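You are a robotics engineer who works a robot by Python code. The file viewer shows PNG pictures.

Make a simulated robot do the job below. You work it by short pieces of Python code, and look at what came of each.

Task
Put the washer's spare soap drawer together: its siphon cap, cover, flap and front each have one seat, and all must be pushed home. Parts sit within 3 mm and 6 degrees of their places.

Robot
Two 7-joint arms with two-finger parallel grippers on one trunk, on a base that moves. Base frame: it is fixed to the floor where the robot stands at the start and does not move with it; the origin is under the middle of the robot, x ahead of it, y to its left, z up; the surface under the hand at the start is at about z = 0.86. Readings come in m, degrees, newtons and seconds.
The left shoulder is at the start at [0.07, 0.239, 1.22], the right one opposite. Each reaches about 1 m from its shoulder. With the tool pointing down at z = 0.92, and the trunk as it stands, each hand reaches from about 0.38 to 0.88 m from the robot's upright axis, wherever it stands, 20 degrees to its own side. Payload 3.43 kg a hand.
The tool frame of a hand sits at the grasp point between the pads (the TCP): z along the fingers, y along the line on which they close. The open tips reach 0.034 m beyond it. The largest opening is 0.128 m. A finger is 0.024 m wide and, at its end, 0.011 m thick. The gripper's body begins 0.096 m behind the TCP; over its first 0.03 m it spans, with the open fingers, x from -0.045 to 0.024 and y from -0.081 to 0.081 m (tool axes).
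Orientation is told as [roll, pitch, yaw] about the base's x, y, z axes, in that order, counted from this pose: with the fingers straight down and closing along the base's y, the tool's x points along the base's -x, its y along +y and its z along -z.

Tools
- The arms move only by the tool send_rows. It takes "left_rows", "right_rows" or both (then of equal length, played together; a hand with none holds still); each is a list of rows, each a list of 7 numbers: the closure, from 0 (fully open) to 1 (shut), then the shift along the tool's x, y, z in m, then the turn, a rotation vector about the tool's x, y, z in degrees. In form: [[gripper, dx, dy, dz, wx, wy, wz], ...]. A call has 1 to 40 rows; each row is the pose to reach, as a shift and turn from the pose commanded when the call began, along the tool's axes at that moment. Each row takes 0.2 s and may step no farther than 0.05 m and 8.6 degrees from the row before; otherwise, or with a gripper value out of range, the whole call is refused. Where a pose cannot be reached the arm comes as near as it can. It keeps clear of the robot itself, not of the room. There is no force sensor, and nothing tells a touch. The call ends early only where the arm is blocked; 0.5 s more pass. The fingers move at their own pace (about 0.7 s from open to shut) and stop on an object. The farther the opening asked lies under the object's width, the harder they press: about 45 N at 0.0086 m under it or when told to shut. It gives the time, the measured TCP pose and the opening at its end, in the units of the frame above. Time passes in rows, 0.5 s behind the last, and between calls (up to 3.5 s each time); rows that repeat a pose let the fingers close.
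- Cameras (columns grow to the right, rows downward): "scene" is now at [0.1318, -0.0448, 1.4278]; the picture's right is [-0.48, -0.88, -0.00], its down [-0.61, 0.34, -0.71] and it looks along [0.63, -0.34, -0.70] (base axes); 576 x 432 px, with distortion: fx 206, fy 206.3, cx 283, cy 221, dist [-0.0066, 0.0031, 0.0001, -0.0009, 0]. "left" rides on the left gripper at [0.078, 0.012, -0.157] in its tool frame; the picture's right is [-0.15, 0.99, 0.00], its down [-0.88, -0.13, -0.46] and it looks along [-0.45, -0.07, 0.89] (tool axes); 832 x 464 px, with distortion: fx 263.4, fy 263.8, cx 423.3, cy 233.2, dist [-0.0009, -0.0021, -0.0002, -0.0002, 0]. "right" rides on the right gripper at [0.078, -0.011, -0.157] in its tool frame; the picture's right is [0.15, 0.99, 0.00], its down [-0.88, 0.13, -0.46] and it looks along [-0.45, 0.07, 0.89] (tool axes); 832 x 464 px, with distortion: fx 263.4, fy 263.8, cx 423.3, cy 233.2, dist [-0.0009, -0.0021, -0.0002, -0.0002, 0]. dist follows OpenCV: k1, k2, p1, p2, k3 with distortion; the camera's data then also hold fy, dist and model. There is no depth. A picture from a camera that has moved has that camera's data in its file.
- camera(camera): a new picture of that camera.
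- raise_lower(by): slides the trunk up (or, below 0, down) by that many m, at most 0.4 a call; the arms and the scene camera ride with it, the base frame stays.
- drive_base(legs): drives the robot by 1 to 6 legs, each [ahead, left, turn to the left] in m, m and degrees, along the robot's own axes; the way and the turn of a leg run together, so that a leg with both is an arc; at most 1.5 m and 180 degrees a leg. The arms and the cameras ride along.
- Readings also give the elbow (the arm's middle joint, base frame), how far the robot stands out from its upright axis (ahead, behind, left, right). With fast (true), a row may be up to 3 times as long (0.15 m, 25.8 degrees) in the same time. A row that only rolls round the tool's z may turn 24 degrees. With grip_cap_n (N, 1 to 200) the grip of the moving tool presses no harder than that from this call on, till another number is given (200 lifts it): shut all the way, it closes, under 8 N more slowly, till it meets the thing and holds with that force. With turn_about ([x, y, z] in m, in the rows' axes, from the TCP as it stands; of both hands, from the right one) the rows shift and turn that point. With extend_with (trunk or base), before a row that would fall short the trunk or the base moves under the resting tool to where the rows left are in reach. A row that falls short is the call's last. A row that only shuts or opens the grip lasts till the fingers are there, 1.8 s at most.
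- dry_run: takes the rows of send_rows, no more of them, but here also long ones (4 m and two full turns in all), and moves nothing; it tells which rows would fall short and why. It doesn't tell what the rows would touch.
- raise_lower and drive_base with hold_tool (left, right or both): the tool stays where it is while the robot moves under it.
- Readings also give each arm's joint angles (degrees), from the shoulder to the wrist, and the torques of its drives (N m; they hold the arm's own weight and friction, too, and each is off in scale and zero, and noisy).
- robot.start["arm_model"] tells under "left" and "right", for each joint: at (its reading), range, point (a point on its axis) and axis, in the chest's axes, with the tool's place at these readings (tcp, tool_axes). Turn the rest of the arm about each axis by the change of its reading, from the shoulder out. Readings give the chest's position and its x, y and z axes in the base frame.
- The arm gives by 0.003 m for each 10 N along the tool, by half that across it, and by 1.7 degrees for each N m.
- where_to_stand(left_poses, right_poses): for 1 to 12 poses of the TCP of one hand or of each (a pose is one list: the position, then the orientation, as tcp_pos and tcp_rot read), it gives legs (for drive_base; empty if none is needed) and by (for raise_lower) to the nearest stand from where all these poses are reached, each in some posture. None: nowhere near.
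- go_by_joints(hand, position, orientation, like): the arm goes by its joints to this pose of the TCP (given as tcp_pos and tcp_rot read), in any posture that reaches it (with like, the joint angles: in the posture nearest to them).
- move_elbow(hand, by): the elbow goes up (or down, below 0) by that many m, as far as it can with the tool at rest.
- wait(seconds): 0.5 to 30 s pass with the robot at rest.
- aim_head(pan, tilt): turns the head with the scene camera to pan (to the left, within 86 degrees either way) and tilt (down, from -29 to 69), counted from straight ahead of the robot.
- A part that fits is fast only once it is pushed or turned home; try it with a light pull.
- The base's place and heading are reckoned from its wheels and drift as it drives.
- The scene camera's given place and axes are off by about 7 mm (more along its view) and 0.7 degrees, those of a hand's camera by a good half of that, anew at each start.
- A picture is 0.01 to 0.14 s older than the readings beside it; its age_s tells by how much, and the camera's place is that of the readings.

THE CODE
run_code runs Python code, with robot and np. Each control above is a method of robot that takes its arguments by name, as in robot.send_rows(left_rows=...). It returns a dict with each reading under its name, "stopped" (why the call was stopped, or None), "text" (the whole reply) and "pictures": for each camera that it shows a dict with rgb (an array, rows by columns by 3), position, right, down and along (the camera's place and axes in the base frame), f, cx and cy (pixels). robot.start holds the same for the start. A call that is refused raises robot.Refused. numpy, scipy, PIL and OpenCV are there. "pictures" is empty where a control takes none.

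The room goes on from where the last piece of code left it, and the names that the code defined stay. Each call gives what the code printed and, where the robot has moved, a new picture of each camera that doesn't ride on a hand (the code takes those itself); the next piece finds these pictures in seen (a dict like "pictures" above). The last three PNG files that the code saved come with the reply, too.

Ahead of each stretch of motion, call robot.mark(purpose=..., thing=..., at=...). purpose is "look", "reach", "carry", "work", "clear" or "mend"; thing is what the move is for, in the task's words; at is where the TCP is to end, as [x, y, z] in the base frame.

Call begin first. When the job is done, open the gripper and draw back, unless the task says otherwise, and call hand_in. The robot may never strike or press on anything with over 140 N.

Request:
begin()

```text
The code runs in /workdir/runs/start0.
time: 0.0
left_tcp_pos: [0.5222, -0.0144, 1.1536]
left_tcp_rot: [0.1, 0.1, 0.1]
left_grip_width: 0.1278
left_joint angles: [97.9, 13.3, -72.8, 100.9, -78.5, 106.9, -89.5]
left_joint torques: [26.19, 2.36, 8.93, -2.1, 0.0, 0.02, -0.1]
left_elbow: [0.4904, 0.307, 1.2872]
right_tcp_pos: [0.426, -0.5264, 1.111]
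right_tcp_rot: [0.1, 0.1, 0.1]
right_grip_width: 0.1279
right_joint angles: [-0.8, 109.6, 5.2, 115.4, 109.5, -85.3, 25.5]
right_joint torques: [14.0, 25.76, 7.91, -1.91, -0.5, 0.25, 0.02]
right_elbow: [0.1051, -0.6451, 1.3654]
trunk travel left (down, up): [-0.7, 0.24]
robot x, y, heading: [0.0018, -0.0009, 0.1]
stands out: [0.586, 0.299, 0.372, 0.727]
chest position: [0.0038, -0.0015, 1.2197]
chest axes: [[1.0, 0.0, -0.0034], [0.0, 1.0, 0.0019], [0.0034, -0.0019, 1.0]]
head pan, tilt: [-28.6, 44.2]
at 0 s; pictures: scene
```

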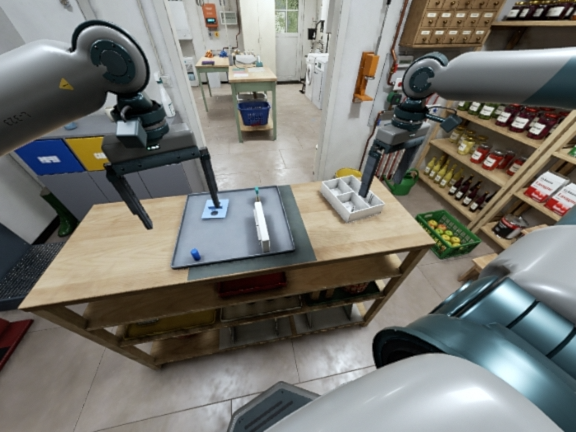

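```python
from PIL import Image
import cv2, json
print(robot.start.keys())
P={}
for c in ['scene','left','right']:
    r=robot.camera(camera=c)
    p=r['pictures'][c]; P[c]=p
    print(c,{k:v for k,v in p.items() if k!='rgb'})
    im=Image.fromarray(p['rgb'])
    if c=='scene': im=im.crop((150,150,420,290)).resize((1620,840),Image.LANCZOS)
    else: im=im.resize((1664,928),Image.LANCZOS)
    im.save(c+'.png')
print(r['text'])
```

```text
dict_keys(['stopped', 'text', 'time', 'left_tcp_pos', 'left_tcp_rot', 'left_grip_width', 'left_joint angles', 'left_joint torques', 'left_elbow', 'right_tcp_pos', 'right_tcp_rot', 'right_grip_width', 'right_joint angles', 'right_joint torques', 'right_elbow', 'trunk travel left (down, up)', 'robot x, y, heading', 'stands out', 'chest position', 'chest axes', 'head pan, tilt', 'pictures', 'arm_model'])
scene {'position': array([ 0.1318, -0.0448,  1.4278]), 'right': array([-4.794e-01, -8.776e-01, -1.000e-04]), 'down': array([-0.6143,  0.3357, -0.7141]), 'along': array([ 0.6267, -0.3423, -0.7   ]), 'f': 206.0, 'cx': 283.0, 'cy': 221.0, 'fy': 206.3, 'dist': array([-0.0066,  0.0031,  0.0001, -0.0009,  0.    ]), 'model': 'radial', 'age_s': 0.041}
left {'position': array([ 0.4448, -0.0033,  1.3111]), 'right': array([1.453e-01, 9.893e-01, 3.000e-04]), 'down': array([ 0.8811, -0.1295,  0.455 ]), 'along': array([ 0.4501, -0.0658, -0.8905]), 'f': 263.4, 'cx': 423.3, 'cy': 233.2, 'fy': 263.8, 'dist': array([-0.0009, -0.0021, -0.0002, -0.0002,  0.    ]), 'model': 'radial', 'age_s': 0.044}
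right {'position': array([ 0.3475, -0.5392,  1.2673]), 'right': array([-1.472e-01,  9.891e-01,  8.000e-04]), 'down': array([0.8809, 0.1308, 0.4548]), 'along': array([ 0.4496,  0.0677, -0.8906]), 'f': 263.4, 'cx': 423.3, 'cy': 233.2, 'fy': 263.8, 'dist': array([-0.0009, -0.0021, -0.0002, -0.0002,  0.    ]), 'model': 'radial', 'age_s': 0.037}
taken
at 0 s; pictures: scene.png, left.png, right.png
```

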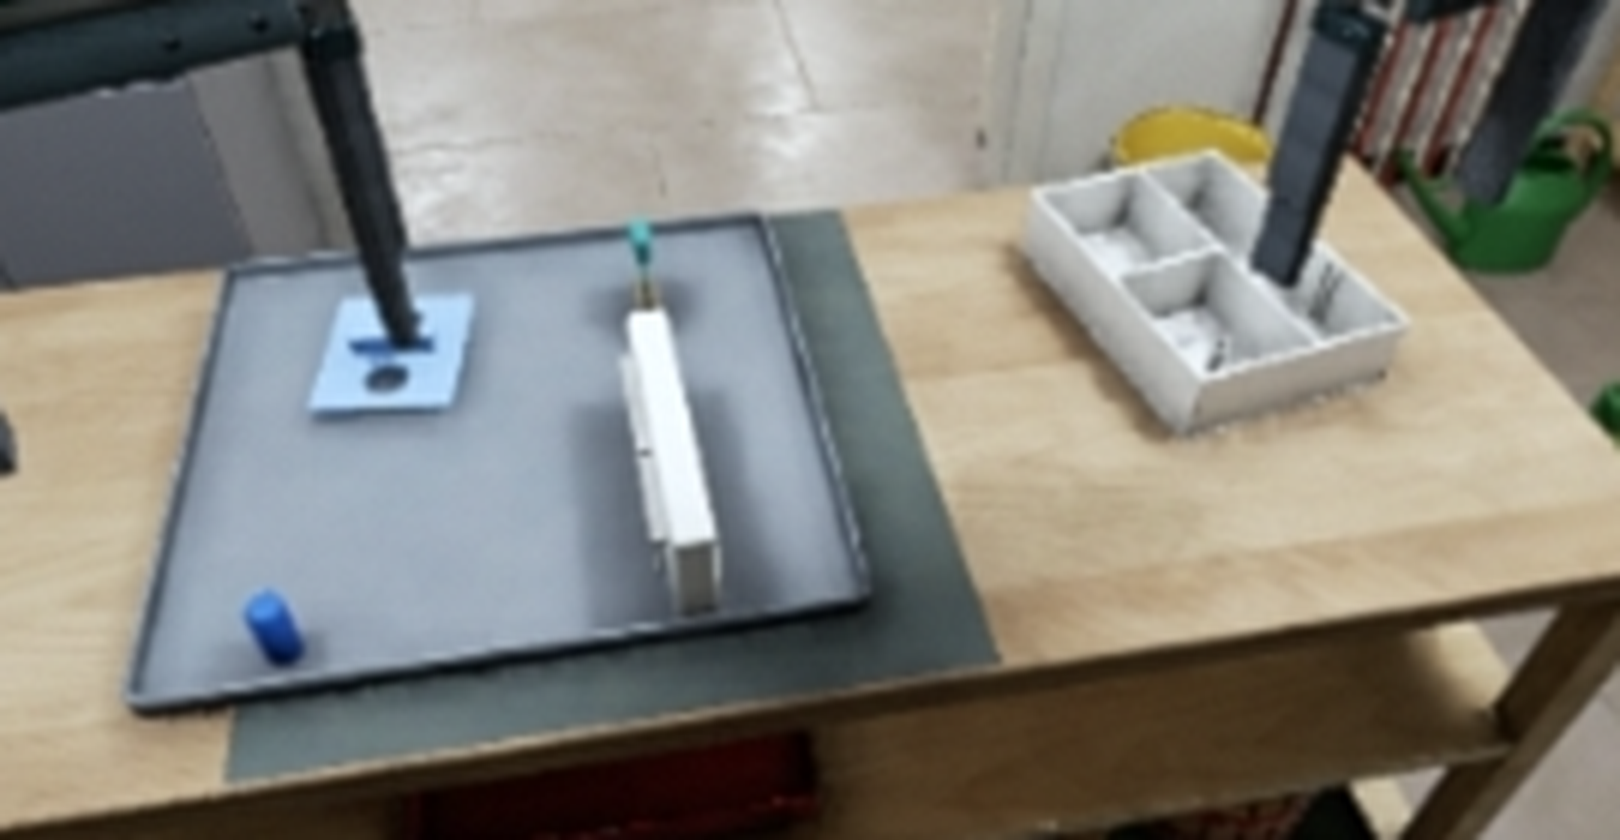

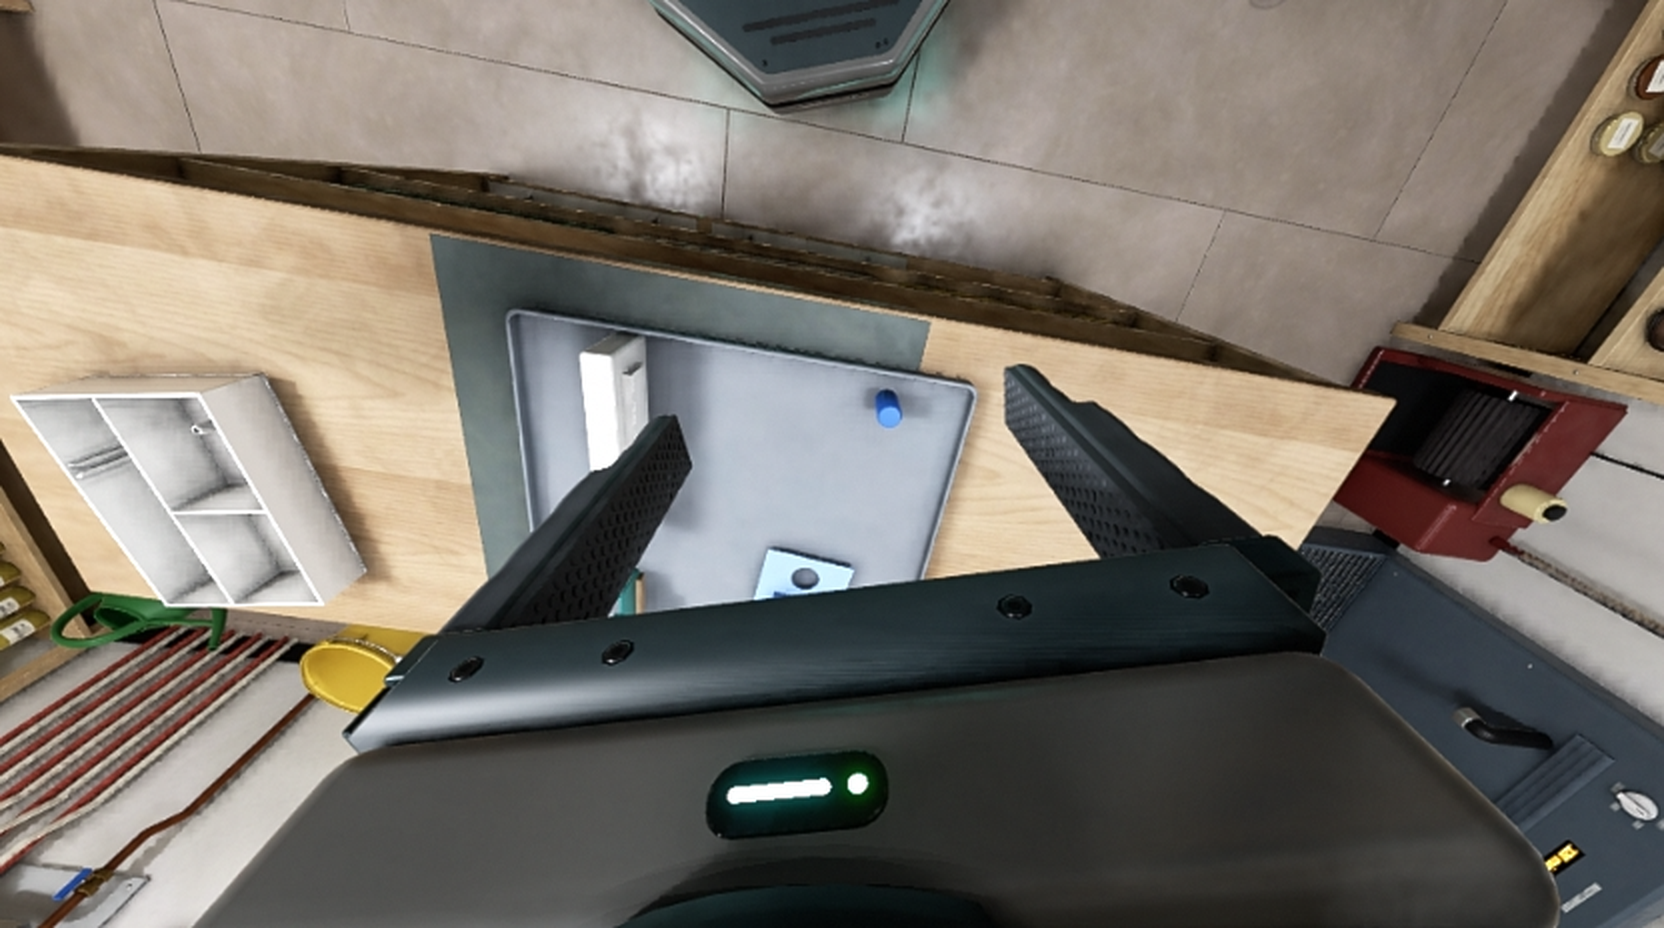

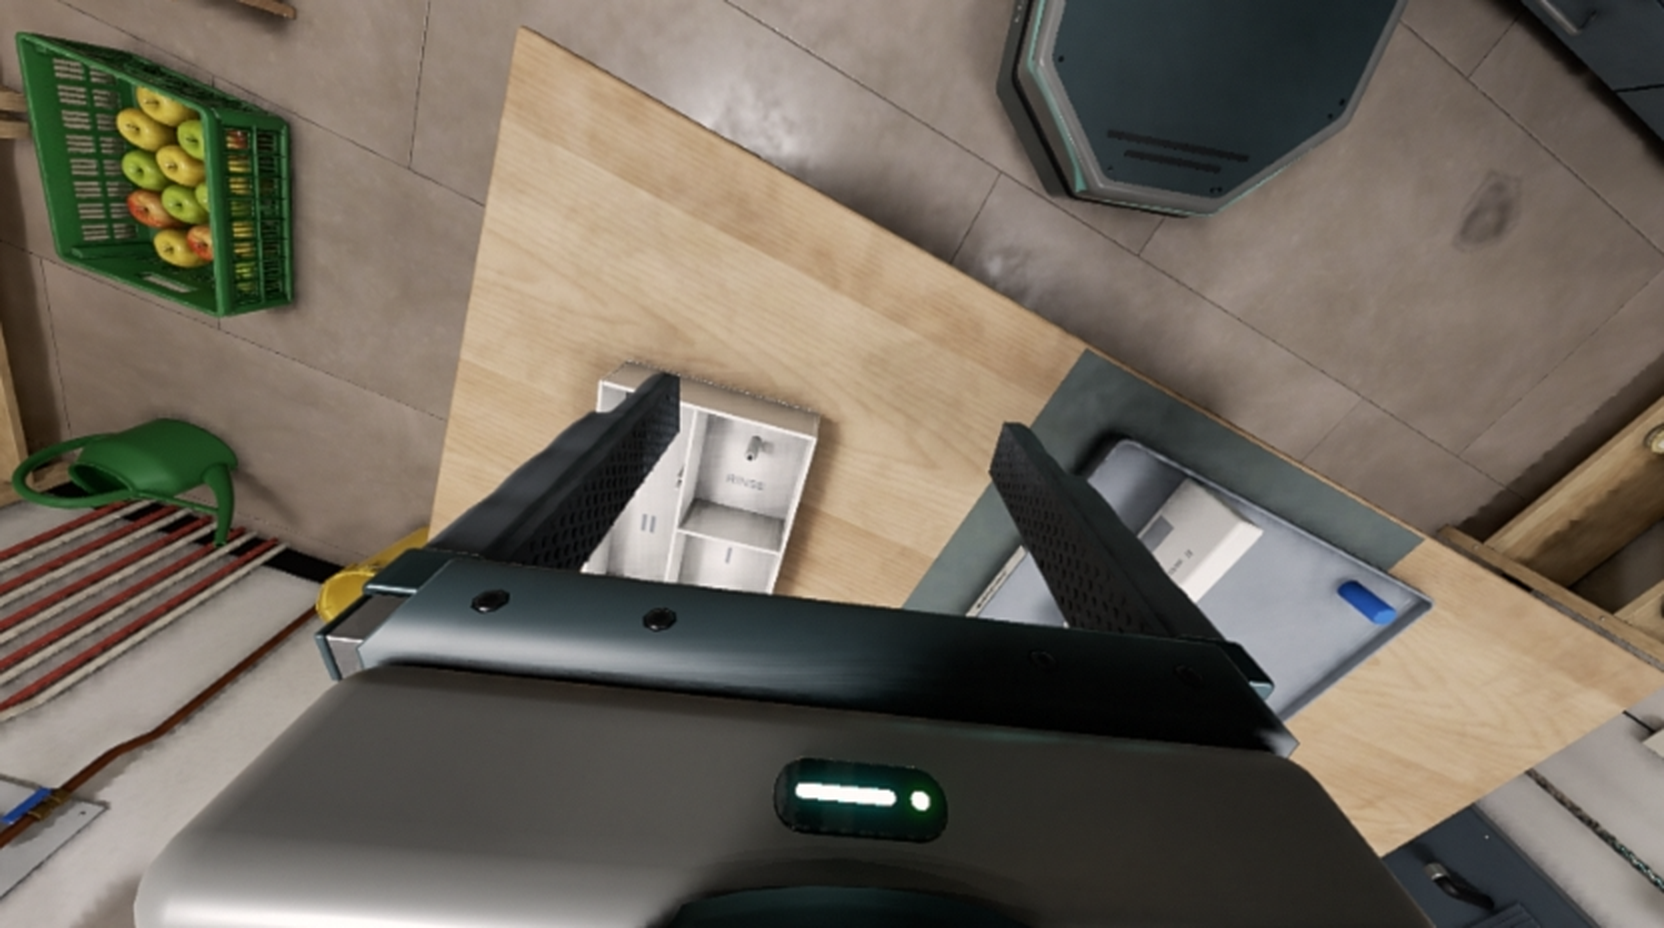

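```python
from scipy.spatial.transform import Rotation as Rot
def ray(p,u,v):
    K=np.array([[p['f'],0,p['cx']],[0,p.get('fy',p['f']),p['cy']],[0,0,1]])
    q=cv2.undistortPoints(np.array([[[u,v]]],float),K,np.array(p['dist'],float))[0,0]
    d=q[0]*np.array(p['right'])+q[1]*np.array(p['down'])+np.array(p['along'])
    return np.array(p['position']),d/np.linalg.norm(d)
def bp(p,u,v,z):
    o,d=ray(p,u,v); return o+d*(z-o[2])/d[2]
def proj(p,X):
    X=np.atleast_2d(np.array(X,float))-p['position']
    c=np.stack([X@p['right'],X@p['down'],X@p['along']],1)
    K=np.array([[p['f'],0,p['cx']],[0,p.get('fy',p['f']),p['cy']],[0,0,1]])
    return cv2.projectPoints(c,np.zeros(3),np.zeros(3),K,np.array(p['dist'],float))[0][:,0]
def tri(obs):
    A=np.zeros((3,3));b=np.zeros(3)
    for p,u,v in obs:
        o,d=ray(p,u,v);M=np.eye(3)-np.outer(d,d);A+=M;b+=M@o
    X=np.linalg.solve(A,b)
    return X,[np.round(proj(p,X)[0]-[u,v],1) for p,u,v in obs]
from PIL import ImageDraw
def crop(p,box,s,name,grid=10,pts=None,gain=None,lines=None):
    a=p['rgb']
    im=Image.fromarray(a).crop(box)
    if gain is not None:
        arr=np.array(im).astype(float); arr=np.clip((arr-gain[0])/(gain[1]-gain[0]),0,1)*255; im=Image.fromarray(arr.astype(np.uint8))
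    im=im.resize(((box[2]-box[0])*s,(box[3]-box[1])*s),Image.BICUBIC)
    d=ImageDraw.Draw(im)
    f=lambda u,v:((u-box[0]+.5)*s,(v-box[1]+.5)*s)
    if grid:
        for u in range((box[0]//grid+1)*grid,box[2],grid):
            x=f(u,0)[0]; d.line([x,0,x,8],fill=(255,0,0)); d.text((x+2,8),str(u),fill=(255,0,0))
        for v in range((box[1]//grid+1)*grid,box[3],grid):
            y=f(0,v)[1]; d.line([0,y,8,y],fill=(255,0,0)); d.text((10,y-4),str(v),fill=(255,0,0))
    if pts is not None:
        for u,v in pts:
            x,y=f(u,v); d.ellipse([x-2,y-2,x+2,y+2],fill=(255,0,255))
    if lines is not None:
        for L in lines:
            d.line([f(u,v) for u,v in L],fill=(255,0,0),width=1)
    im.save(name); return im
crop(P['left'],(0,170,200,320),7,'a.png')
crop(P['left'],(240,140,500,320),6,'b.png')
crop(P['right'],(280,170,430,310),8,'c.png')
```

```text
at 0 s; pictures: a.png, b.png, c.png
```

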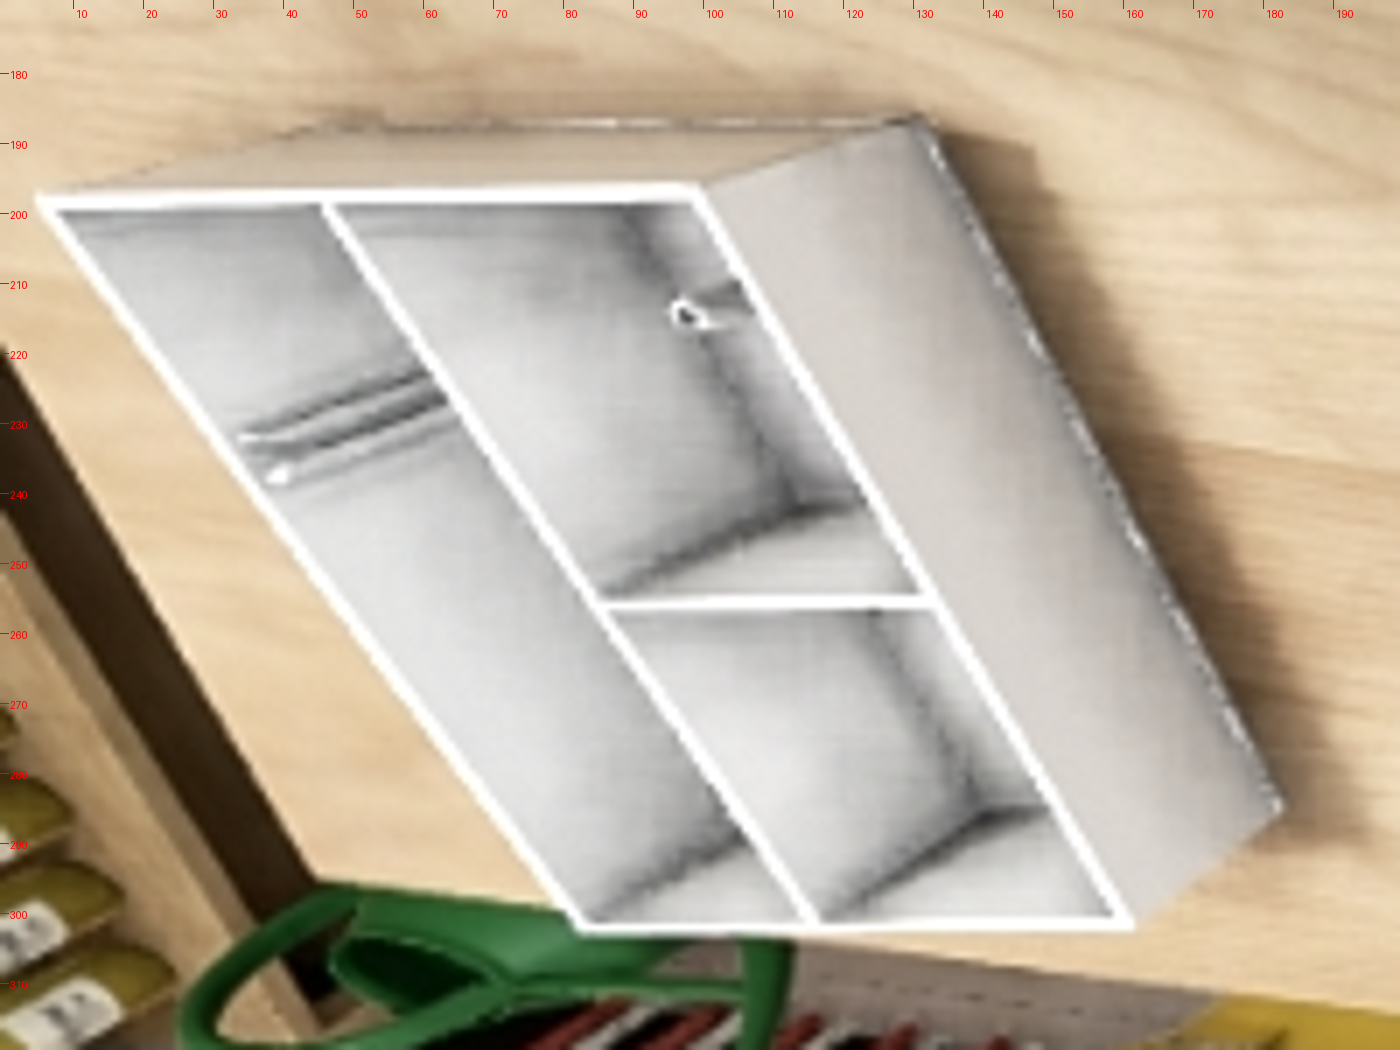

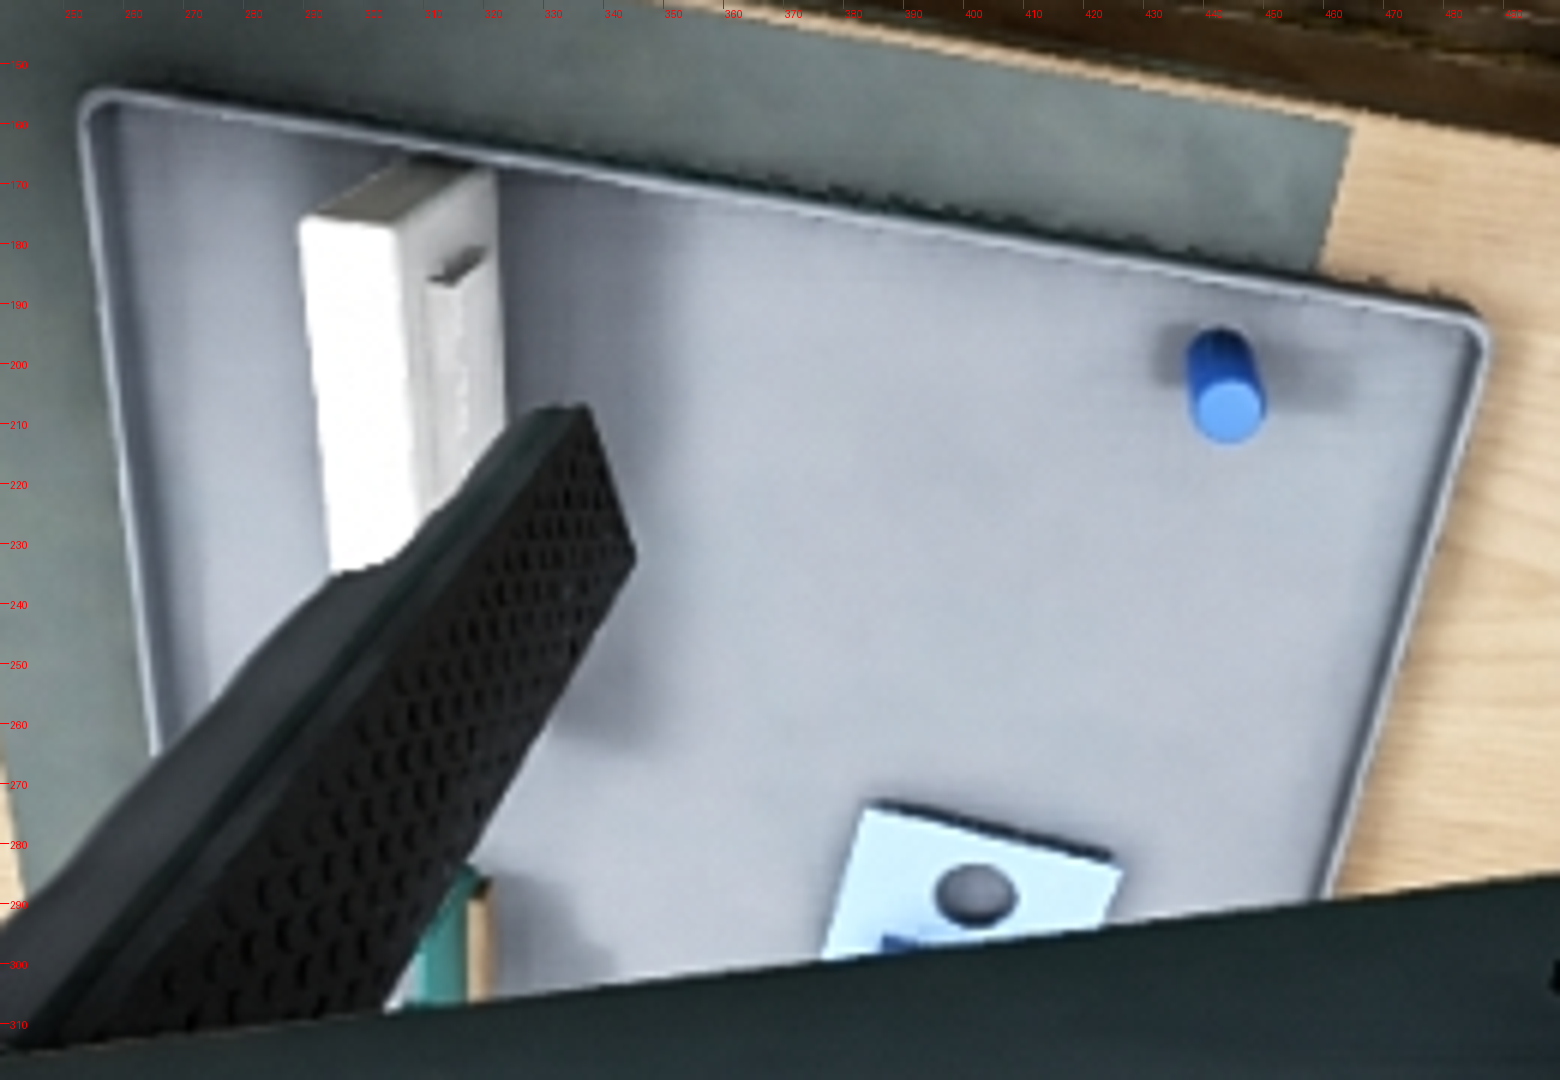

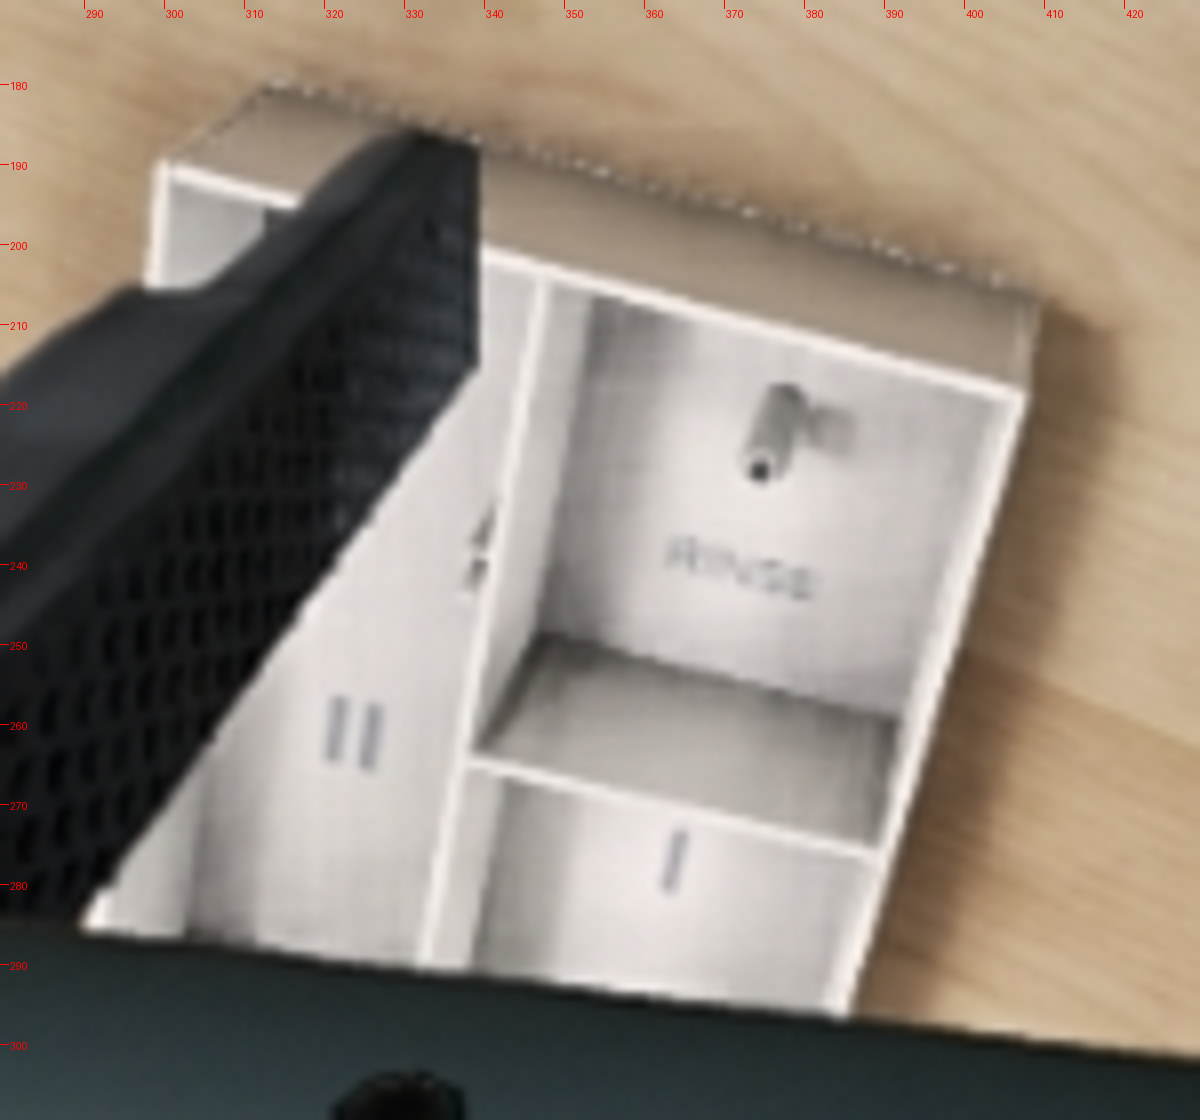

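```python
L,R,S=P['left'],P['right'],P['scene']
np.set_printoptions(precision=4,suppress=True,linewidth=160)
print('A',tri([(L,5.5,198),(R,299.5,190),(S,384.2,203.2)]))
print('B',tri([(L,99,196.5),(R,407.5,219),(S,349.5,212.8)]))
print('C',tri([(L,161,302),(S,321.2,181.2)]))
print('D',tri([(L,82.5,302.5),(S,351.5,174.8)]))
print('pipe',tri([(L,97.5,214.5),(R,374.5,228)]))
print('Bbot',tri([(L,131.5,186.5),(R,409.5,207)]))
print('cap top',tri([(L,444.2,208),(R,692,308),(S,194,250.5)]))
crop(R,(470,200,730,340),6,'a.png')
crop(S,(235,175,295,260),14,'b.png')
crop(S,(170,185,240,270),14,'c.png')
```

```text
A (array([ 0.4864, -0.6919,  0.9131]), [array([-0.6,  0.8]), array([0.7, 1.1]), array([0.5, 0.5])])
B (array([ 0.5088, -0.5369,  0.9115]), [array([0.6, 1.4]), array([1.1, 1.1]), array([0.9, 0.6])])
C (array([ 0.7149, -0.551 ,  0.9255]), [array([-1.2,  1.2]), array([-0.1,  0.6])])
D (array([ 0.6952, -0.7064,  0.923 ]), [array([-0.8,  0.7]), array([-0.1,  0.3])])
pipe (array([ 0.539 , -0.5884,  0.8916]), [array([0. , 0.1]), array([ 0.1, -0.2])])
Bbot (array([ 0.5079, -0.5376,  0.8576]), [array([0.1, 0.8]), array([ 0.3, -0.9])])
cap top (array([0.6161, 0.0085, 0.8986]), [array([0.7, 2.4]), array([1.9, 1.1]), array([1.4, 1.4])])
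at 0 s; pictures: a.png, b.png, c.png
```

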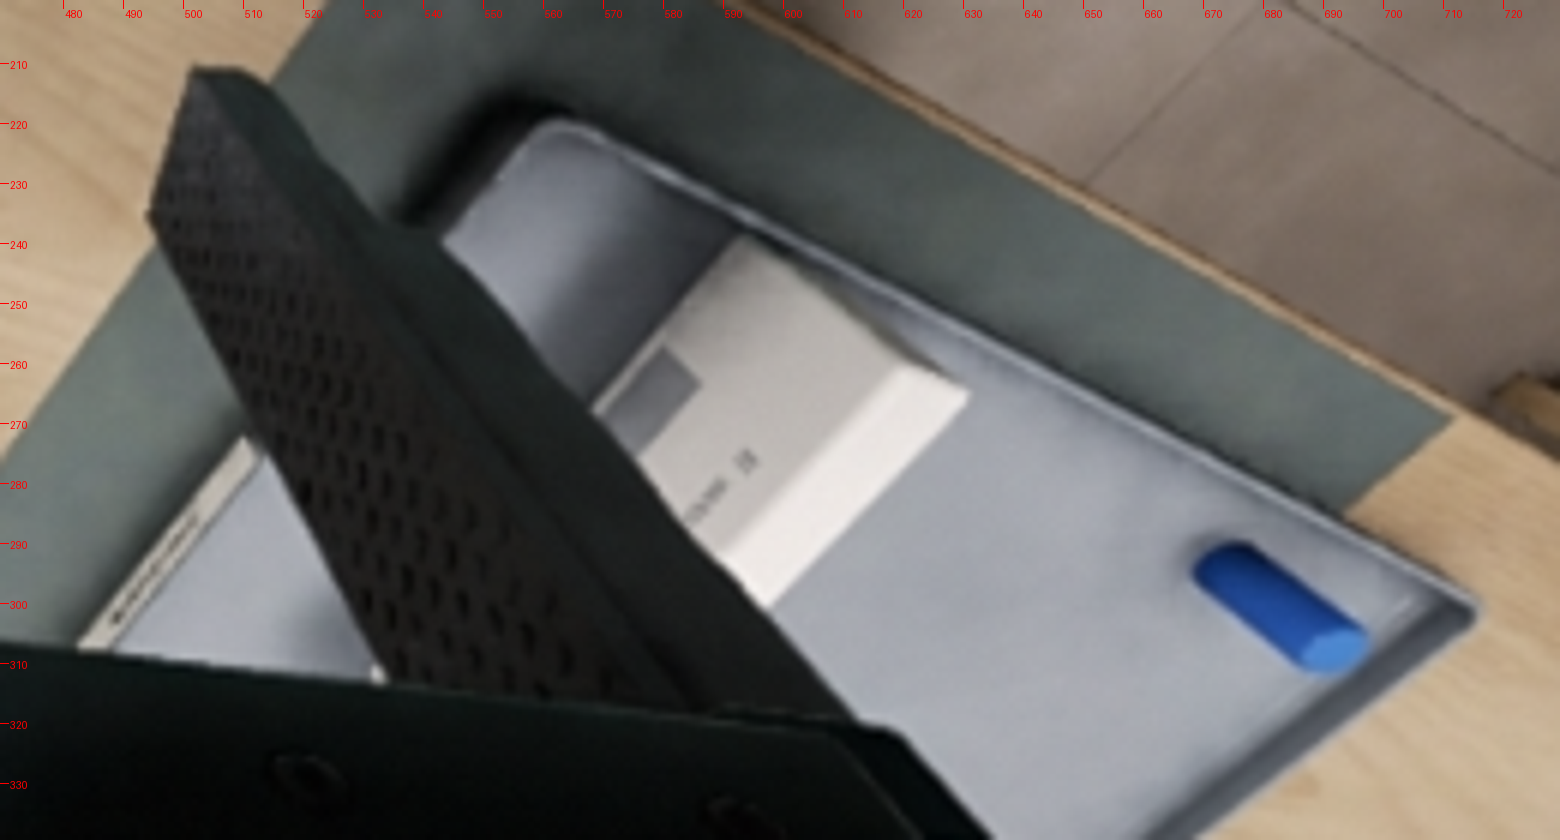

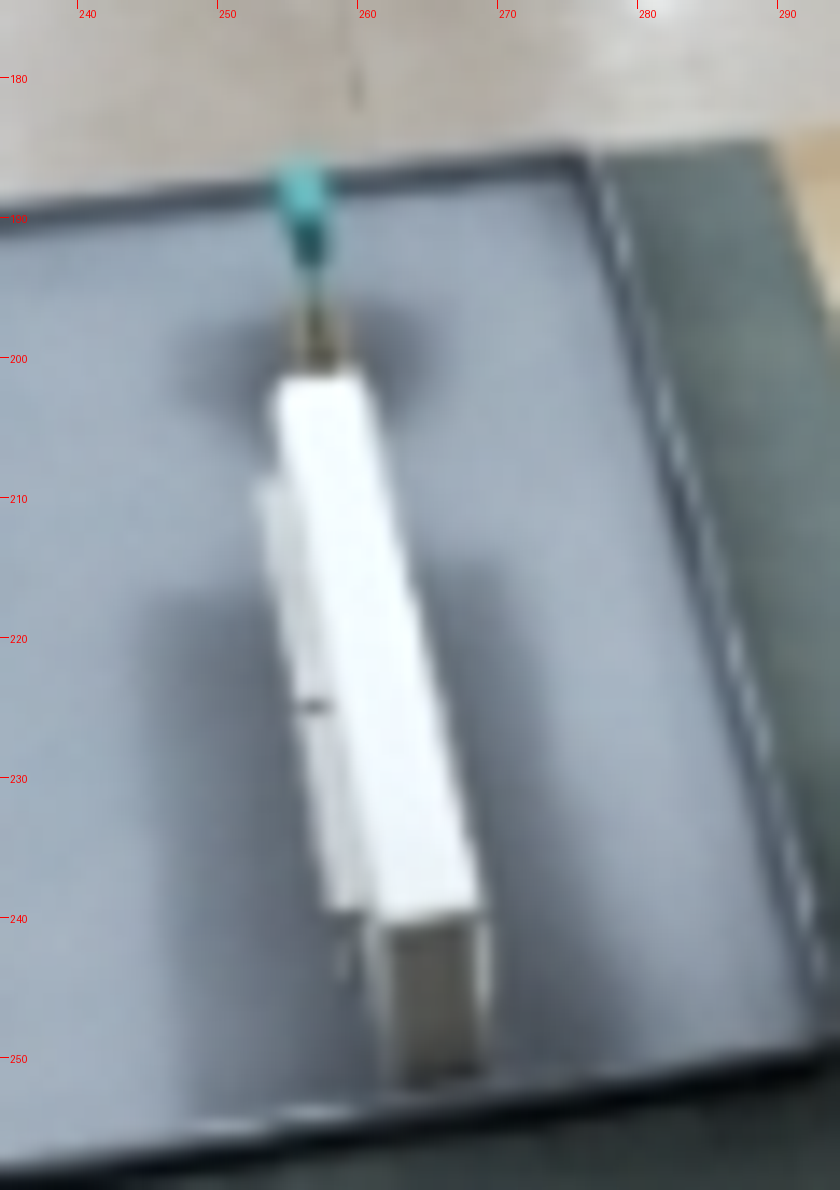

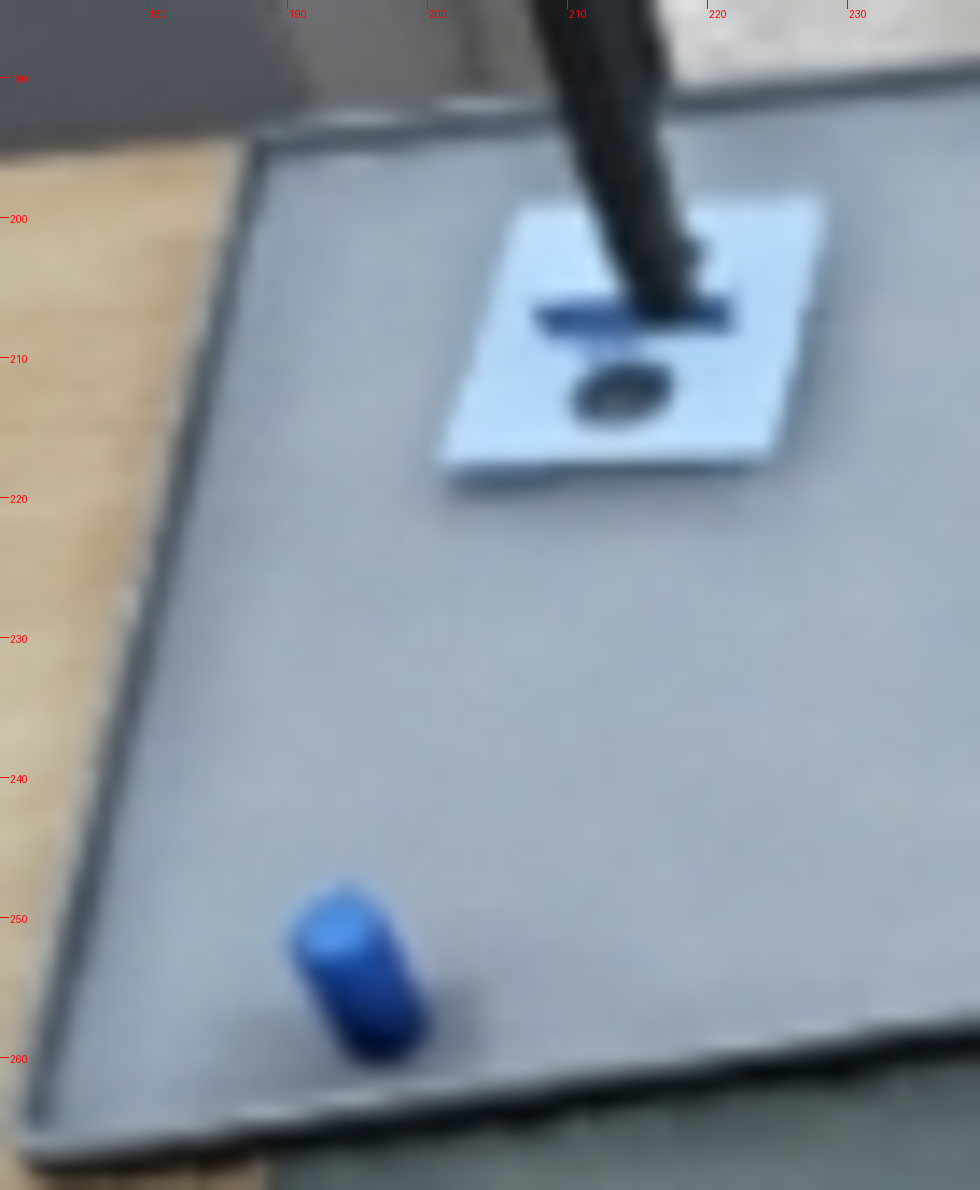

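```python
print(json.dumps(robot.start['arm_model']['right'],default=lambda o:np.array(o).tolist()))
print('table edge',bp(L,215.5,118,.86),bp(L,464.5,160.5,.86),bp(R,261,13,.86),bp(L,697,199,.86))
print('far edge', bp(S,289.5,184.5,.86),bp(S,374,175,.86),bp(S,92,205,.86))
print('front top near corners',tri([(L,289.5,176.5),(S,268.7,239.5)]),tri([(L,305,177.5),(S,261.5,240.3),(R,631,265)]))
print('front far',bp(S,254.2,201.5,.93),bp(S,260,201,.93))
print('cover',tri([(L,383.5,274),(S,224.7,217)]),tri([(L,426.5,284.5),(S,200.5,217.7)]),tri([(L,402,288.7),(S,214,212.7)]))
print([bp(S,u,v,.868) for u,v in [(224.7,217),(200.5,217.7),(206.5,199),(228.5,198.5)]])
print('flap',bp(S,256,186.5,.92),bp(S,256.3,190,.92))
print('drawer',[bp(L,u,v,.912) for u,v in [(5.5,198),(99,196.5),(161,302),(82.5,302.5)]])
```

```text
{"at": [-0.84, 109.62, 5.18, 115.36, 109.45, -85.3, 25.55], "range": [[-66.0, 170.0], [-23.0, 147.0], [-147.0, 147.0], [2.0, 144.0], [-164.0, 164.0], [-115.0, 115.0], [-172.0, 172.0]], "point": [[0.0659, -0.1609, 0.0009], [0.0659, -0.2371, 0.001], [0.0664, -0.3581, 0.0444], [0.1001, -0.6393, 0.1481], [0.211, -0.6203, 0.1507], [0.4168, -0.5217, 0.1328], [0.4171, -0.5218, 0.0778]], "axis": [[0.0, -1.0, 0.0019], [-0.9999, 0.0, 0.0113], [0.0038, -0.9413, 0.3376], [-0.0797, 0.3362, 0.9384], [0.8991, 0.4307, -0.0779], [0.4324, -0.9017, 0.0049], [0.0057, -0.0027, -1.0]], "slides": [false, false, false, false, false, false, false], "tcp": [0.4181, -0.5223, -0.1032], "tool_axes": [[-1.0, -0.0012, -0.0057], [-0.0012, 1.0, -0.0027], [0.0057, -0.0027, -1.0]]}
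table edge [ 0.4241 -0.3307  0.86  ] [0.5469 0.0521 0.86  ] [ 0.2845 -0.7483  0.86  ] [0.6763 0.4639 0.86  ]
far edge [ 0.8448 -0.4699  0.86  ] [ 0.7114 -0.8917  0.86  ] [1.1182 0.3482 0.86  ]
front top near corners (array([ 0.5141, -0.2036,  0.9449]), [array([-0., -0.]), array([-0.,  0.])]) (array([ 0.5252, -0.1882,  0.9326]), [array([1.2, 2.7]), array([1.4, 1.2]), array([2.2, 1.1])])
front far [ 0.7235 -0.2426  0.93  ] [ 0.7156 -0.2633  0.93  ]
cover (array([ 0.7291, -0.1221,  0.8983]), [array([-0.1,  0.1]), array([-0.1,  0.1])]) (array([ 0.7582, -0.0425,  0.9075]), [array([ 0.3, -0.1]), array([ 0.1, -0.1])]) (array([ 0.7642, -0.0924,  0.9046]), [array([-0.3,  0.2]), array([-0.1,  0.1])])
[array([ 0.7635, -0.1268,  0.868 ]), array([ 0.8054, -0.0417,  0.868 ]), array([ 0.9128, -0.0917,  0.868 ]), array([ 0.8702, -0.1769,  0.868 ])]
flap [ 0.8248 -0.2927  0.92  ] [ 0.8011 -0.2839  0.92  ]
drawer [array([ 0.4854, -0.6916,  0.912 ]), array([ 0.5063, -0.5355,  0.912 ]), array([ 0.7218, -0.5658,  0.912 ]), array([ 0.7009, -0.7234,  0.912 ])]
at 0 s; pictures: none, as the robot has not moved
```

```python
print(tri([(L,386,52),(R,607,107)]),tri([(L,444,43),(R,675,60)]))
for z in (.1,.2,.3): print(z,[bp(R,u,v,z)[:2] for u,v in [(498,47),(532,100),(607,107),(675,60)]])
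poses=[[.616,.008,.90,0,0,-10],[.539,-.588,.91,0,0,-8],[.83,-.11,.9,0,0,64],[.83,-.11,1.02,0,0,64],[.57,-.59,.94,0,0,82],[.81,-.29,.93,0,0,-22],[.81,-.29,1.05,0,0,-22],[.55,-.665,.93,0,0,82],[.62,-.225,.93,0,0,-20],[.72,-.645,.93,0,0,82],[.72,-.645,1.05,0,0,82]]
print(robot.where_to_stand(right_poses=poses)['text'])
import inspect
print([m for m in dir(robot) if not m.startswith('_')])
```

```text
(array([ 0.3137, -0.0778,  0.5281]), [array([-0.8, -8.2]), array([-4.1,  6.8])]) (array([0.2519, 0.0577, 0.5071]), [array([ -7.2, -38.9]), array([-16.8,  36. ])])
0.1 [array([ 0.1408, -0.2924]), array([ 0.2889, -0.1117]), array([0.2681, 0.1943]), array([0.0797, 0.3749])]
0.2 [array([ 0.1585, -0.3135]), array([ 0.2939, -0.1483]), array([0.2749, 0.1315]), array([0.1026, 0.2966])]
0.3 [array([ 0.1762, -0.3347]), array([ 0.2989, -0.185 ]), array([0.2817, 0.0687]), array([0.1256, 0.2183])]
legs: [[0.15, 0.0, 0.0], [0.0, 0.0, 15.0]]
by: 0.0
['Refused', 'start']
at 0 s; pictures: scene
```

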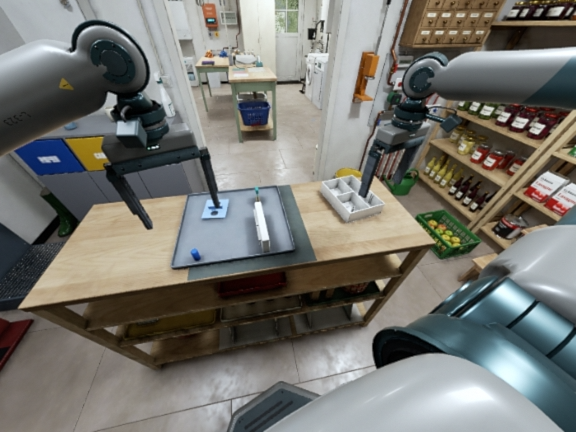

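```python
from scipy.optimize import least_squares
AM=robot.start['arm_model']
def fk(q,hand='right',full=False):
    m=AM[hand]; Rm=np.eye(3); t=np.zeros(3); pts=[]
    for i in range(7):
        a=np.array(m['axis'][i]); p=np.array(m['point'][i])
        pts.append(Rm@p+t)
        Ri=Rot.from_rotvec(a/np.linalg.norm(a)*np.radians(q[i]-m['at'][i])).as_matrix()
        t=t+Rm@(p-Ri@p); Rm=Rm@Ri
    T=Rm@np.array(m['tcp'])+t; A=Rm@np.array(m['tool_axes']).T
    return (T,A,pts) if full else (T,A)
R0=np.diag([-1.,1,-1])
def rpy2R(r): return Rot.from_euler('xyz',r,degrees=True).as_matrix()@R0
def R2rpy(M): return Rot.from_matrix(M@R0.T).as_euler('xyz',degrees=True)
def ik(pos,rpy,base,q0,hand='right',cz=1.22):
    Rb=Rot.from_euler('z',base[2],degrees=True).as_matrix()
    p=Rb.T@(np.array(pos)-[base[0]+.003,base[1],cz]); M=Rb.T@rpy2R(rpy)
    rg=np.array(AM[hand]['range'])
    def f(q):
        T,A=fk(q,hand); return np.r_[(T-p)*1000,Rot.from_matrix(A@M.T).as_rotvec()*300,(q-q0)*.003]
    s=least_squares(f,np.clip(q0,rg[:,0]+1,rg[:,1]-1),bounds=(rg[:,0],rg[:,1]))
    return s.x,np.linalg.norm(s.fun[:6])
for base in [(0.11,-0.03,0),(0.13,0,0),(0.12,0.0,10)]:
    print(base); q=np.array(AM['right']['at'])
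    for ps in poses:
        q,e=ik(ps[:3],ps[3:],base,q); print(ps,np.round(q),round(e,1))
```

```text
(0.11, -0.03, 0)
[0.616, 0.008, 0.9, 0, 0, -10] [-66. 147.  55. 126.  92. -45.  97.] 170.6
[0.539, -0.588, 0.91, 0, 0, -8] [-65.  92.  52. 112.  86. -77.  32.] 0.0
[0.83, -0.11, 0.9, 0, 0, 64] [-66. 147.  48. 102. 104. -45.  -6.] 156.9
[0.83, -0.11, 1.02, 0, 0, 64] [-66. 147.  61.  97. 108. -60.  -8.] 119.4
[0.57, -0.59, 0.94, 0, 0, 82] [-65.  96.  55. 108.  90. -80. -59.] 0.0
[0.81, -0.29, 0.93, 0, 0, -22] [-66. 147.  41.  89. 114. -53.  62.] 41.9
[0.81, -0.29, 1.05, 0, 0, -22] [-66. 147.  57.  81. 114. -75.  61.] 6.7
[0.55, -0.665, 0.93, 0, 0, 82] [-66.  91.  56. 100.  89. -81. -71.] 0.0
[0.62, -0.225, 0.93, 0, 0, -20] [-66. 145.  47. 120.  95. -56.  96.] 0.0
[0.72, -0.645, 0.93, 0, 0, 82] [-66. 121.  37.  71. 114. -65. -81.] 0.0
[0.72, -0.645, 1.05, 0, 0, 82] [-54. 122.  37.  71. 115. -78. -81.] 0.0
(0.13, 0, 0)
[0.616, 0.008, 0.9, 0, 0, -10] [-66. 147.  54. 128.  91. -46.  99.] 145.5
[0.539, -0.588, 0.91, 0, 0, -8] [-66.  88.  55. 111.  85. -80.  27.] 0.0
[0.83, -0.11, 0.9, 0, 0, 64] [-66. 147.  47. 102. 105. -46.  -6.] 129.8
[0.83, -0.11, 1.02, 0, 0, 64] [-66. 147.  61.  97. 108. -63.  -8.] 91.1
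[0.57, -0.59, 0.94, 0, 0, 82] [-66.  92.  58. 107.  89. -82. -64.] 0.0
[0.81, -0.29, 0.93, 0, 0, -22] [-66. 147.  39.  88. 116. -54.  60.] 18.0
[0.81, -0.29, 1.05, 0, 0, -22] [-60. 147.  46.  84. 120. -69.  57.] 0.0
[0.55, -0.665, 0.93, 0, 0, 82] [-59.  87.  52.  98.  88. -83. -76.] 0.0
[0.62, -0.225, 0.93, 0, 0, -20] [-66. 140.  48. 124.  92. -58.  96.] 0.0
[0.72, -0.645, 0.93, 0, 0, 82] [-66. 118.  39.  71. 112. -67. -83.] 0.0
[0.72, -0.645, 1.05, 0, 0, 82] [-53. 118.  39.  70. 111. -80. -83.] 0.0
(0.12, 0.0, 10)
[0.616, 0.008, 0.9, 0, 0, -10] [-66. 147.  50. 126.  91. -49. 106.] 83.5
[0.539, -0.588, 0.91, 0, 0, -8] [-66.  71.  62. 112.  81. -88.  24.] 0.0
[0.83, -0.11, 0.9, 0, 0, 64] [-66. 147.  40.  95. 110. -48.  -7.] 56.5
[0.83, -0.11, 1.02, 0, 0, 64] [-66. 147.  55.  88. 112. -69.  -9.] 13.6
[0.57, -0.59, 0.94, 0, 0, 82] [-66.  75.  65. 109.  84. -90. -66.] 0.0
[0.81, -0.29, 0.93, 0, 0, -22] [-66. 133.  41.  91. 109. -60.  64.] 0.0
[0.81, -0.29, 1.05, 0, 0, -22] [-55. 132.  43.  90. 114. -72.  61.] 0.0
[0.55, -0.665, 0.93, 0, 0, 82] [-66.  72.  66.  99.  83. -91. -79.] 0.0
[0.62, -0.225, 0.93, 0, 0, -20] [  42.   52.  -38.  129.   75. -115.   91.] 0.0
[0.72, -0.645, 0.93, 0, 0, 82] [ 38.  79. -35.  75.  81. -92. -81.] 0.0
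[0.72, -0.645, 1.05, 0, 0, 82] [  53.   78.  -32.   74.   77. -109.  -82.] 0.0
at 0 s; pictures: none, as the robot has not moved
```

```python
def ik2(pos,rpy,base,q0,hand='right',cz=1.22):
    Rb=Rot.from_euler('z',base[2],degrees=True).as_matrix()
    p=Rb.T@(np.array(pos)-[base[0]+.003,base[1],cz]); M=Rb.T@rpy2R(rpy)
    rg=np.array(AM[hand]['range']); mid=rg.mean(1); half=(rg[:,1]-rg[:,0])/2
    def f(q):
        T,A=fk(q,hand); return np.r_[(T-p)*1000,Rot.from_matrix(A@M.T).as_rotvec()*300,((q-mid)/half)**3*.3]
    s=least_squares(f,np.clip(q0,rg[:,0]+1,rg[:,1]-1),bounds=(rg[:,0],rg[:,1]))
    return s.x,np.linalg.norm(s.fun[:6])
for base in [(0.11,-0.03,0),(0.12,0.0,0)]:
    print(base); q=np.array([70,40,-60,100,80,-100,60.])
    for ps in [[.62,.0,1.02,0,0,-10]]+poses:
        q,e=ik2(ps[:3],ps[3:],base,q); print(ps,np.round(q),round(e,1),np.round(fk(q,full=True)[2][3]+[base[0],base[1],1.22],2))
def rel(cur_p,cur_R,p,M):
    return np.r_[cur_R.T@(np.array(p)-cur_p),np.degrees(Rot.from_matrix(cur_R.T@M).as_rotvec())]
cp=np.array(robot.start['right_tcp_pos']); cR=rpy2R(robot.start['right_tcp_rot'])
rows=[[0]+list(rel(cp,cR,np.array(ps[:3])-[.11,-.03,0],rpy2R(ps[3:]))) for ps in [[.62,.0,1.02,0,0,-10]]+poses[:4]]
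print(robot.dry_run(right_rows=rows)['text'])
```

```text
(0.11, -0.03, 0)
[0.62, 0.0, 1.02, 0, 0, -10] [ 102.   13. -100.  106.  100.  -80.  101.] 0.0 [ 0.59 -0.33  1.31]
[0.616, 0.008, 0.9, 0, 0, -10] [  88.   12. -101.  105.   85.  -79.  104.] 0.0 [ 0.6  -0.32  1.2 ]
[0.539, -0.588, 0.91, 0, 0, -8] [ 48.  88. -59. 112.  85. -80.  32.] 0.0 [ 0.22 -0.69  1.2 ]
[0.83, -0.11, 0.9, 0, 0, 64] [ 85.  16. -95.  67.  88. -82. -12.] 0.0 [ 0.6  -0.35  1.18]
[0.83, -0.11, 1.02, 0, 0, 64] [ 97.  16. -98.  69.  98. -87. -12.] 0.0 [ 0.59 -0.35  1.27]
[0.57, -0.59, 0.94, 0, 0, 82] [ 68.  85. -73. 108.  87. -86. -59.] 0.0 [ 0.25 -0.69  1.2 ]
[0.81, -0.29, 0.93, 0, 0, -22] [ 88.  36. -96.  79.  90. -83.  65.] 0.0 [ 0.54 -0.49  1.21]
[0.81, -0.29, 1.05, 0, 0, -22] [ 101.   36. -100.   79.  100.  -89.   64.] 0.0 [ 0.54 -0.49  1.29]
[0.55, -0.665, 0.93, 0, 0, 82] [ 44.  89. -52. 100.  88. -82. -71.] 0.0 [ 0.21 -0.69  1.21]
[0.62, -0.225, 0.93, 0, 0, -20] [  90.   44. -100.  120.   85.  -82.   96.] 0.0 [ 0.51 -0.54  1.22]
[0.72, -0.645, 0.93, 0, 0, 82] [ 82.  66. -87.  71.  89. -85. -77.] 0.0 [ 0.38 -0.64  1.2 ]
[0.72, -0.645, 1.05, 0, 0, 82] [101.  65. -97.  71.  93. -94. -77.] 0.0 [ 0.38 -0.64  1.26]
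(0.12, 0.0, 0)
[0.62, 0.0, 1.02, 0, 0, -10] [ 103.   17. -100.  111.  100.  -80.  102.] 0.0 [ 0.59 -0.33  1.31]
[0.616, 0.008, 0.9, 0, 0, -10] [  88.   16. -102.  110.   84.  -79.  104.] 0.0 [ 0.61 -0.32  1.2 ]
[0.539, -0.588, 0.91, 0, 0, -8] [-13.  99.  -7. 109.  91. -68.  27.] 0.0 [ 0.23 -0.66  1.27]
[0.83, -0.11, 0.9, 0, 0, 64] [-66. 147.  47. 101. 105. -46.  -7.] 134.6 [ 0.53 -0.45  1.35]
[0.83, -0.11, 1.02, 0, 0, 64] [-66. 147.  60.  96. 108. -62.  -9.] 96.2 [ 0.53 -0.45  1.36]
[0.57, -0.59, 0.94, 0, 0, 82] [-25. 106.   3. 105.  99. -65. -65.] 0.0 [ 0.26 -0.65  1.31]
[0.81, -0.29, 0.93, 0, 0, -22] [-66. 147.  39.  87. 116. -54.  59.] 24.2 [ 0.53 -0.45  1.35]
[0.81, -0.29, 1.05, 0, 0, -22] [-63. 146.  52.  81. 116. -73.  58.] 0.0 [ 0.52 -0.46  1.37]
[0.55, -0.665, 0.93, 0, 0, 82] [-18.  86.  13.  96.  86. -86. -76.] 0.0 [ 0.21 -0.67  1.19]
[0.62, -0.225, 0.93, 0, 0, -20] [ 89.  48. -99. 122.  85. -82.  94.] 0.0 [ 0.49 -0.54  1.21]
[0.72, -0.645, 0.93, 0, 0, 82] [ 82.  67. -86.  68.  89. -85. -81.] 0.0 [ 0.38 -0.62  1.2 ]
[0.72, -0.645, 1.05, 0, 0, 82] [101.  67. -96.  68.  93. -95. -81.] 0.0 [ 0.38 -0.62  1.26]
right hand would fall short: row 1, 2, 3, 4, 5 (row 1: joint 2 at its end (1 is at the shoulder); short by 0.166 m and 3.0 degrees; another posture of the arm reaches the last pose; with extend_with the robot looks for a place from which the rows are in reach)
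at 0 s; pictures: scene
```

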